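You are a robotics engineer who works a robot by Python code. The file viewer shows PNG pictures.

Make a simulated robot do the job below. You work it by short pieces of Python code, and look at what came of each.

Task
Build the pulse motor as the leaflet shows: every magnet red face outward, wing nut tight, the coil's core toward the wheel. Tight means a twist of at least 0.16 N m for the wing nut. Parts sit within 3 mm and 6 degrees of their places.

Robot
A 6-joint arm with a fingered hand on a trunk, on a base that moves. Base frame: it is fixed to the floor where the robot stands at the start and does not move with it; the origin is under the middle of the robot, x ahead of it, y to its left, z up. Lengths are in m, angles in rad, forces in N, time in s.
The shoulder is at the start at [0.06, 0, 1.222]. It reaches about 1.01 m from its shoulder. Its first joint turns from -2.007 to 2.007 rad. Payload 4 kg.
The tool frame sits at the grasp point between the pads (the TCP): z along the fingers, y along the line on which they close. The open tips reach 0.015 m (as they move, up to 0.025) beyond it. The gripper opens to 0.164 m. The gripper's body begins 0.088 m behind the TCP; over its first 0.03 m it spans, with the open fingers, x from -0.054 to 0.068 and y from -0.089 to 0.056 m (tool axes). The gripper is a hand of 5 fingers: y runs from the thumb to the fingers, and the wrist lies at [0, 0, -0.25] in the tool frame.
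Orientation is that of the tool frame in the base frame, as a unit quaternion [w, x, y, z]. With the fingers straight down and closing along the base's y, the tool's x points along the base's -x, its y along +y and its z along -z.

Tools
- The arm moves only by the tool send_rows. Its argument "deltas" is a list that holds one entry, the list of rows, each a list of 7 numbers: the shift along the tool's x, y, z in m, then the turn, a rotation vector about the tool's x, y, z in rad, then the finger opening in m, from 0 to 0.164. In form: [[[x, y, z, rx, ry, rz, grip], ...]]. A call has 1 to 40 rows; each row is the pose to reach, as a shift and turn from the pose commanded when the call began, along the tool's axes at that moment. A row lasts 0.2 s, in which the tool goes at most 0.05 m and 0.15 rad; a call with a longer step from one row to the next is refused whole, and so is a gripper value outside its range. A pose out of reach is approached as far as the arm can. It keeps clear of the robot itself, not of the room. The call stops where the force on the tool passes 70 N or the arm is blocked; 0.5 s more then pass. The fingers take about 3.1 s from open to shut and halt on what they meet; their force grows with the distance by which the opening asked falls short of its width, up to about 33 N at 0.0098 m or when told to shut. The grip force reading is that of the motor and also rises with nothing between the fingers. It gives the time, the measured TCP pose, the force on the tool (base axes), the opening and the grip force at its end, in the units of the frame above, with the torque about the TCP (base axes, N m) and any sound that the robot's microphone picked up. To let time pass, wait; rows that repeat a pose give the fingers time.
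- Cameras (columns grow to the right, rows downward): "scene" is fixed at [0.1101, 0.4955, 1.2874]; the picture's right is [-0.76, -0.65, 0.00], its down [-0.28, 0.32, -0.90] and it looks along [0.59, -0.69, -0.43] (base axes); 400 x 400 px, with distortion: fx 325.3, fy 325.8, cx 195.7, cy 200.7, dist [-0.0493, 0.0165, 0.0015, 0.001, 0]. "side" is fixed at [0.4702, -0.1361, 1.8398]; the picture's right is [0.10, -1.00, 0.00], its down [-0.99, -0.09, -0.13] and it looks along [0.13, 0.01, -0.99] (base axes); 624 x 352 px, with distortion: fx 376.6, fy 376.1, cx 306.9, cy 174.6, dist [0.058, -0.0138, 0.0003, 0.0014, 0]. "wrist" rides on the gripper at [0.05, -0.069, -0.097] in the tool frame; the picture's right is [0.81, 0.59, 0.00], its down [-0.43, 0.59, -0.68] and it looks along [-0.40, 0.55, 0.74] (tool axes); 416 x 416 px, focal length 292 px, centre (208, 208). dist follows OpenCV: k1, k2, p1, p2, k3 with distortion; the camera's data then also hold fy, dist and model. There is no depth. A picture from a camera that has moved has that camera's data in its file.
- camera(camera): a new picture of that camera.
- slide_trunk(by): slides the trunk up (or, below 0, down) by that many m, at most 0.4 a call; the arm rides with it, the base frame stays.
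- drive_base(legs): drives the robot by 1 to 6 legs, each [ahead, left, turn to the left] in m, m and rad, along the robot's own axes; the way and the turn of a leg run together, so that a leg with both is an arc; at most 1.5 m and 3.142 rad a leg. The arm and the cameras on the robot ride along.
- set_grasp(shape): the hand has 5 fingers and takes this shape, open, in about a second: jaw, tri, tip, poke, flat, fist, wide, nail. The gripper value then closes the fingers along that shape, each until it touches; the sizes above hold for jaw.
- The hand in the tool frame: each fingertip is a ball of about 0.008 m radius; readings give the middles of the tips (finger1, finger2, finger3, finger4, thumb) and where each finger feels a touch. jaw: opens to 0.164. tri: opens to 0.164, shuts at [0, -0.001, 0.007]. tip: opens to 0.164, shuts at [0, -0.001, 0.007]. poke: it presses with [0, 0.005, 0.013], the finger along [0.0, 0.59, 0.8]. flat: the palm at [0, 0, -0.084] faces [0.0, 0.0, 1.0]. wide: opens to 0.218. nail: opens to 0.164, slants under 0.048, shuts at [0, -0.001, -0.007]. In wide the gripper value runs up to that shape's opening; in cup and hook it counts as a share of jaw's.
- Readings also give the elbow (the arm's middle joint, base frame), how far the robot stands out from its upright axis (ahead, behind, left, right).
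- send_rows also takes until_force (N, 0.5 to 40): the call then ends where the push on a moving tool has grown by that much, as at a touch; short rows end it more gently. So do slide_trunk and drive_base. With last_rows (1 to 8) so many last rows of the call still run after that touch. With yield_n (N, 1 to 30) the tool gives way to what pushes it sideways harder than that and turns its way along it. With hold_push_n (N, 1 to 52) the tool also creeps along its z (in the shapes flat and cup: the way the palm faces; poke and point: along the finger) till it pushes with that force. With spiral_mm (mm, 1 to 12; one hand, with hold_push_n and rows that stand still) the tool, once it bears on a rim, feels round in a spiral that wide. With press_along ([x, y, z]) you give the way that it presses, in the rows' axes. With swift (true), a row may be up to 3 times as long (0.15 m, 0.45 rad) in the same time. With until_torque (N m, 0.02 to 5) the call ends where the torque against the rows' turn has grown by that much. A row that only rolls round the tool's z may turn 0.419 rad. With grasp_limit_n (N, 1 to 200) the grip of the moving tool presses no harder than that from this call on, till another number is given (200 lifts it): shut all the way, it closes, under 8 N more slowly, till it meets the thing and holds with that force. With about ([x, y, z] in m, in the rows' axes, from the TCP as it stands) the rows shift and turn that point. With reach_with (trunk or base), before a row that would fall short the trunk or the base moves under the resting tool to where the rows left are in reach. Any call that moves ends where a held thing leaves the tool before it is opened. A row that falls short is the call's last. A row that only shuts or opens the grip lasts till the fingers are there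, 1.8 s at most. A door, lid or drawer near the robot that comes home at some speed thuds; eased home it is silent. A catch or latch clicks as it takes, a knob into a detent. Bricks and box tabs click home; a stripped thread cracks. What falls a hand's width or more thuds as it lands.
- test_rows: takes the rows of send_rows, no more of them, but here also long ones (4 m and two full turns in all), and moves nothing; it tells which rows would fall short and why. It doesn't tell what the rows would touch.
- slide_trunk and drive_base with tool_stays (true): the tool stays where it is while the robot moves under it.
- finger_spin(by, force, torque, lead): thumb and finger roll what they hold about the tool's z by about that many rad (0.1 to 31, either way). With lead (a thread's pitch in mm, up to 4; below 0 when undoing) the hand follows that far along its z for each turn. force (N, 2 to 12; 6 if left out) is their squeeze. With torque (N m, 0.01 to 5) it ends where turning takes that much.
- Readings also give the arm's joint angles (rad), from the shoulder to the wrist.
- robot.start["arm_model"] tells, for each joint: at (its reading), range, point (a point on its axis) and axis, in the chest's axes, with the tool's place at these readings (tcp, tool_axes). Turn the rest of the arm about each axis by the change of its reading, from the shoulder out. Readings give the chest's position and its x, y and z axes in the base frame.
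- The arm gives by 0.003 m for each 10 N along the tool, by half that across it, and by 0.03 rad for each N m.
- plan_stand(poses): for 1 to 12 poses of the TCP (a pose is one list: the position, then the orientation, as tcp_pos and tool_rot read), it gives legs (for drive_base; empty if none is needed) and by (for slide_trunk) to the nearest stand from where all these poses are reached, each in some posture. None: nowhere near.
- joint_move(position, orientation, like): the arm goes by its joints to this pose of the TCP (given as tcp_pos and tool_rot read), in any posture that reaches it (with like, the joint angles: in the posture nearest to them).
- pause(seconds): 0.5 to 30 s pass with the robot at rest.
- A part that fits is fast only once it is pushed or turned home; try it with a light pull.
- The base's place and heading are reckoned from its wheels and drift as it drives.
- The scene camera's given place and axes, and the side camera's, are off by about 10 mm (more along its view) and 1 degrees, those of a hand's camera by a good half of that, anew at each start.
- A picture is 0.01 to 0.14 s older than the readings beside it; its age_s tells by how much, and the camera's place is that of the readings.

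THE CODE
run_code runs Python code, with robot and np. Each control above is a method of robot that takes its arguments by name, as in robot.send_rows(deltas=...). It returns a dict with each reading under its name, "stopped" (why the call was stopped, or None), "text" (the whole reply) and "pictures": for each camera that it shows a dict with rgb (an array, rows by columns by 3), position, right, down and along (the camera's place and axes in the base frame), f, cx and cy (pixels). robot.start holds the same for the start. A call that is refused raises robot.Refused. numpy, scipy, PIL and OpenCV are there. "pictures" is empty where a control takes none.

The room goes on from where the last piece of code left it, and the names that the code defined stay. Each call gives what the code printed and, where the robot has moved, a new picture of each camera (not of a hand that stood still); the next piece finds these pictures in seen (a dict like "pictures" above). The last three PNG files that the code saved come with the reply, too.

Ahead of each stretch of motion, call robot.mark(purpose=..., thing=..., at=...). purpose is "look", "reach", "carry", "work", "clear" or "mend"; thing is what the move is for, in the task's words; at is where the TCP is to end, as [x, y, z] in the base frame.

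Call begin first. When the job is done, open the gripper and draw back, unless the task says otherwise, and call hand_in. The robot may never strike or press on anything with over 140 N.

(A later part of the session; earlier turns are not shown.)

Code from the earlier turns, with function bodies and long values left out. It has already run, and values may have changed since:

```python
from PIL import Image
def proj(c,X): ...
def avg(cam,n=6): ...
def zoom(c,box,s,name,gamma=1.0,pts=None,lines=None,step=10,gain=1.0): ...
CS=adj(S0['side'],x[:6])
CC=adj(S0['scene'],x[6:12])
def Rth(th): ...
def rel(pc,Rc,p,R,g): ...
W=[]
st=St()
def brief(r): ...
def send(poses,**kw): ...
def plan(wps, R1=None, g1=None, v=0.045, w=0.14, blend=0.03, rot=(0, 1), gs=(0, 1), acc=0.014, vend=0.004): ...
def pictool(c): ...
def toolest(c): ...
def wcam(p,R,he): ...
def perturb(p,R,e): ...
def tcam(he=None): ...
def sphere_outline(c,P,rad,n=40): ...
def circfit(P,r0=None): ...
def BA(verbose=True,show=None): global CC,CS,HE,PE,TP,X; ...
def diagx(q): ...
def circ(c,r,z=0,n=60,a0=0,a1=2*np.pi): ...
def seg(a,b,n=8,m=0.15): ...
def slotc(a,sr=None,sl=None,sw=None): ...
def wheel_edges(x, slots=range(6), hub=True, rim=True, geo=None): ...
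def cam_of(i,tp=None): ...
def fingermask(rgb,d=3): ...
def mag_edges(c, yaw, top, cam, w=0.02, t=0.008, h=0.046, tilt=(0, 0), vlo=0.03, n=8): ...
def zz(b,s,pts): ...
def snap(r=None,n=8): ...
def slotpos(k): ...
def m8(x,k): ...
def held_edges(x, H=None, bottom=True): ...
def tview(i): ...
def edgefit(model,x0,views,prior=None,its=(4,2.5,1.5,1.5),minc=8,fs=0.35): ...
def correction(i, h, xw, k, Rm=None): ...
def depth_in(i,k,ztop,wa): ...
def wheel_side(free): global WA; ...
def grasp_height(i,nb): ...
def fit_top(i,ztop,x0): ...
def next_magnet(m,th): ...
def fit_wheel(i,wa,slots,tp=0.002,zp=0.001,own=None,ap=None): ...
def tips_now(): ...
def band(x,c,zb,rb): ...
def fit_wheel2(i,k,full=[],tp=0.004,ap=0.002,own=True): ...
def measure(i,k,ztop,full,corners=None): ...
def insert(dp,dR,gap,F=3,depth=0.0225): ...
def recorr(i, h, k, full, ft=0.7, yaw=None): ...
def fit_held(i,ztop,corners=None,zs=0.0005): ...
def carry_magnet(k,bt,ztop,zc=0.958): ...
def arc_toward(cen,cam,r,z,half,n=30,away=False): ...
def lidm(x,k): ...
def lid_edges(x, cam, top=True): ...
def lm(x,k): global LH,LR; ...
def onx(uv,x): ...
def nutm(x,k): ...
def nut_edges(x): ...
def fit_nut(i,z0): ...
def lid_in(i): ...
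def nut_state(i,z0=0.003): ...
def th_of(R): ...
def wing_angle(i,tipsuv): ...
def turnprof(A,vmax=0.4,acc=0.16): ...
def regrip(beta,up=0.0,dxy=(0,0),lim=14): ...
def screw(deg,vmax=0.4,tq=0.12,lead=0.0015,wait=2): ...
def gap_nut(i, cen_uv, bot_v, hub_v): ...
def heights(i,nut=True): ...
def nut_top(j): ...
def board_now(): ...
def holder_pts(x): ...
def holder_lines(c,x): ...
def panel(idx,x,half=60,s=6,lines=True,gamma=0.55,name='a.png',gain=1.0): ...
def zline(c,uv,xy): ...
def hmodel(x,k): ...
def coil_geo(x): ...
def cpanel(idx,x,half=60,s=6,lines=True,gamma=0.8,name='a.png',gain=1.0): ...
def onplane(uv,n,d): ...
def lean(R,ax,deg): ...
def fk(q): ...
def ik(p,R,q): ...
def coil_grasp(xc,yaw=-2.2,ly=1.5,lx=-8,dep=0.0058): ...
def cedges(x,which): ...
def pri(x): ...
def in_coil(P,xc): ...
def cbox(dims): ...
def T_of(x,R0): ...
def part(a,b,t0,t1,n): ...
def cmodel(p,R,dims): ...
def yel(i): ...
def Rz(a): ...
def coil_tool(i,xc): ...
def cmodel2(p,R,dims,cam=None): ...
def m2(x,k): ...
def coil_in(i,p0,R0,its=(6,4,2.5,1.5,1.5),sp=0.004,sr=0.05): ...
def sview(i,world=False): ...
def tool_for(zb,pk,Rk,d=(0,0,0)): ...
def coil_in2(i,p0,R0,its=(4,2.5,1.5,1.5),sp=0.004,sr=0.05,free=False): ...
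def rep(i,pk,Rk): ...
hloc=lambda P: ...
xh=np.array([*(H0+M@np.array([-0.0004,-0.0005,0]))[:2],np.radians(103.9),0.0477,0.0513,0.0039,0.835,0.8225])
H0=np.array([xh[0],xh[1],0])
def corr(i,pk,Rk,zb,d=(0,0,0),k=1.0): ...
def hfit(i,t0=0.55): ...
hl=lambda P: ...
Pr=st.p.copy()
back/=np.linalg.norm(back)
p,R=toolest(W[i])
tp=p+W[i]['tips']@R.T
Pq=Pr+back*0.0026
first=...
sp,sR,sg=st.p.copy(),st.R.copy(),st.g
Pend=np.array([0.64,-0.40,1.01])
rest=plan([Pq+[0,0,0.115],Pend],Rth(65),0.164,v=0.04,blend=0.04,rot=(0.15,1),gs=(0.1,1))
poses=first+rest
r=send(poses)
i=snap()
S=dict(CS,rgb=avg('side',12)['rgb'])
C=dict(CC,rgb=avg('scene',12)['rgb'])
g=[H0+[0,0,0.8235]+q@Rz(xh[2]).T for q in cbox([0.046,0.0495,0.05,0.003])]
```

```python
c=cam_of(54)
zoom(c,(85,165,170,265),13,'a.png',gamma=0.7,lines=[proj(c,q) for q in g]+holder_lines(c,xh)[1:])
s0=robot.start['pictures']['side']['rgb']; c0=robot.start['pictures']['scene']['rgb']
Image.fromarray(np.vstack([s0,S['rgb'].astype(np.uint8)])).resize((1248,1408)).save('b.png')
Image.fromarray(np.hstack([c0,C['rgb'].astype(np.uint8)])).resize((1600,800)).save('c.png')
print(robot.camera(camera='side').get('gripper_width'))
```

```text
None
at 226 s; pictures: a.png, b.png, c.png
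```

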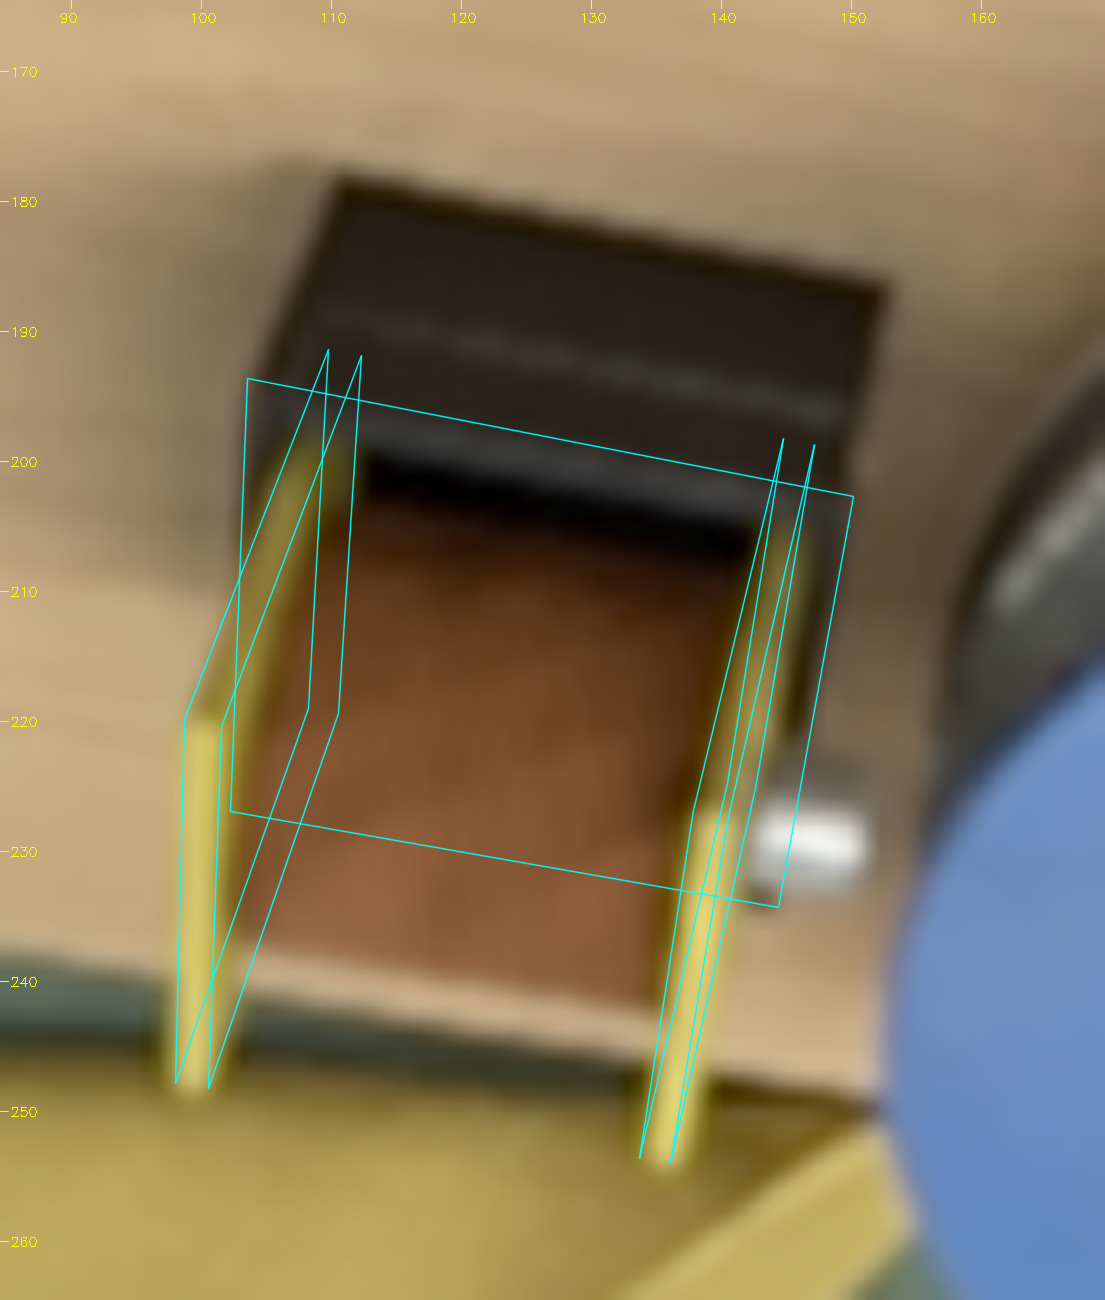

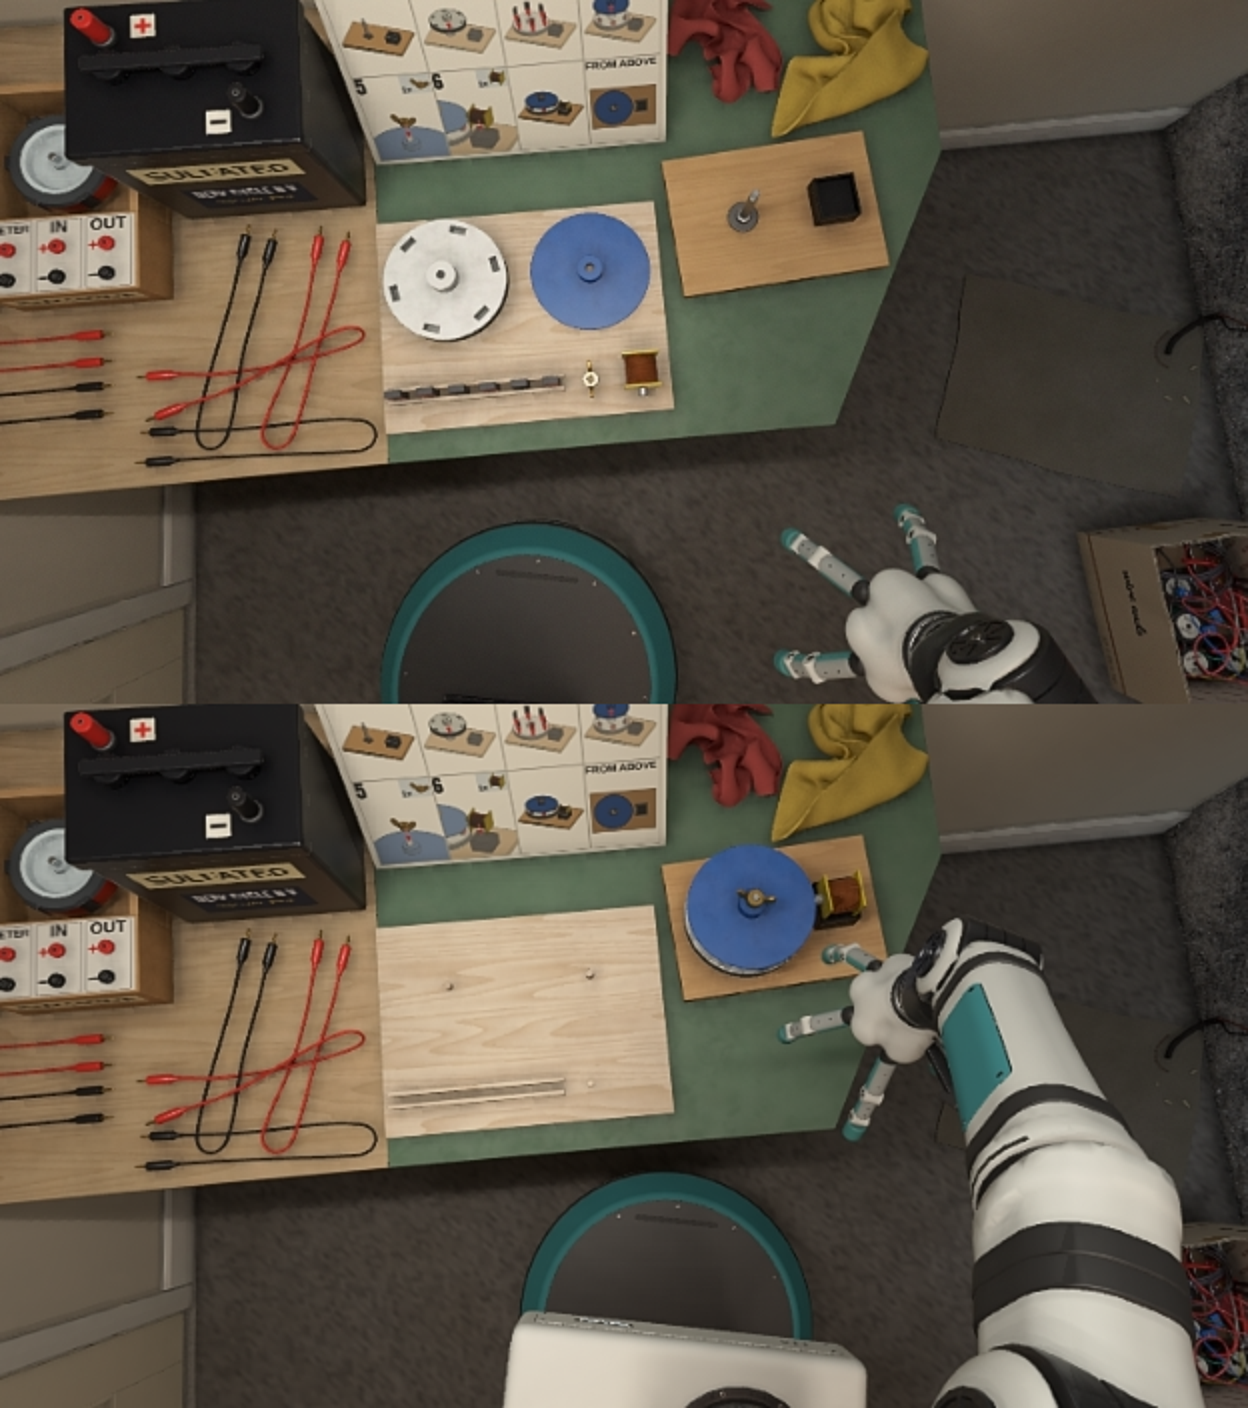

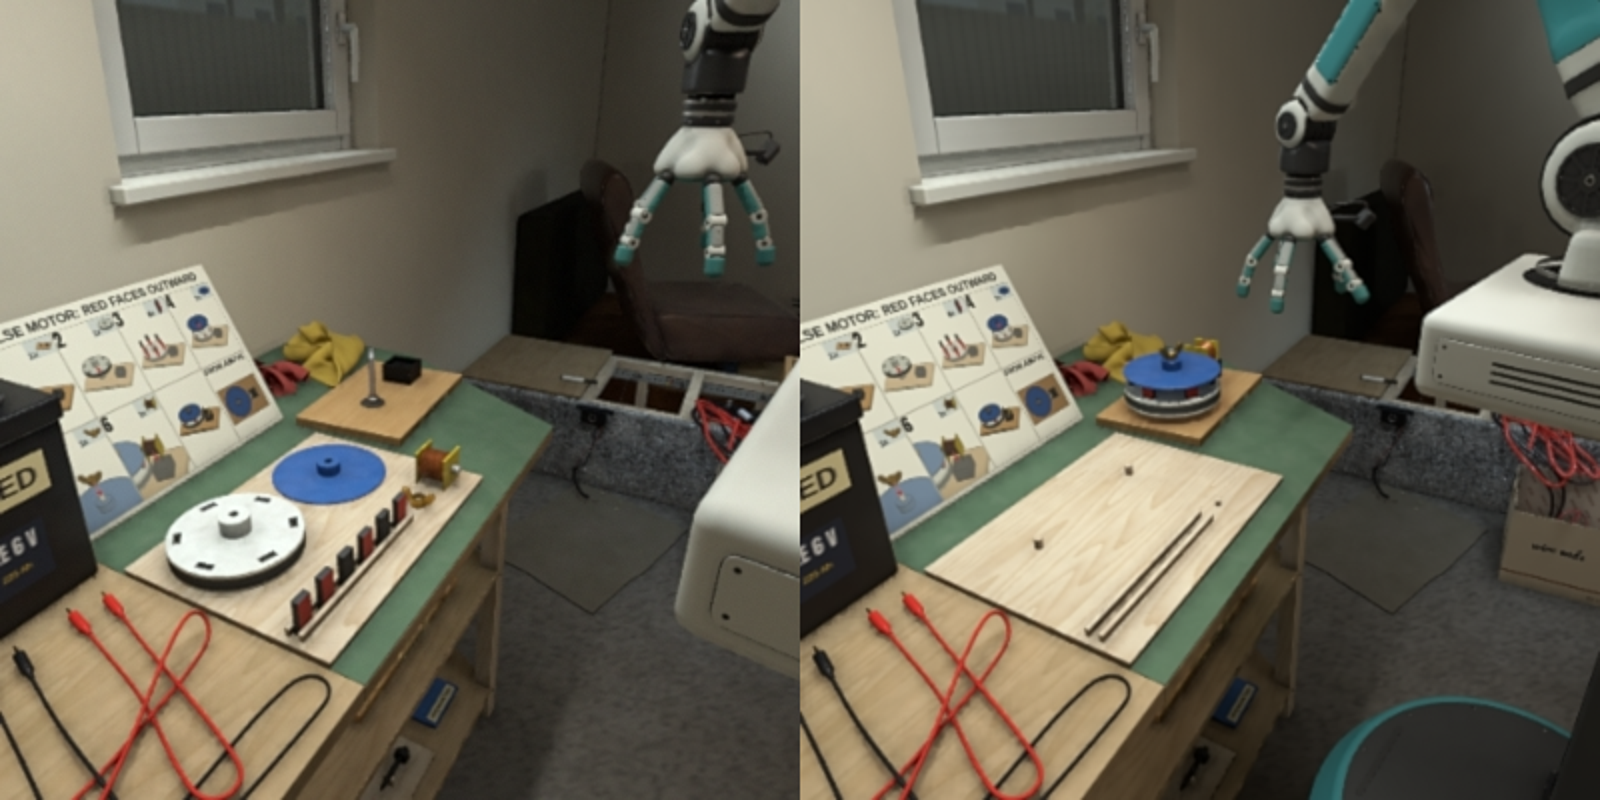

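Request:
hand_in()

```text
Handed in.
```

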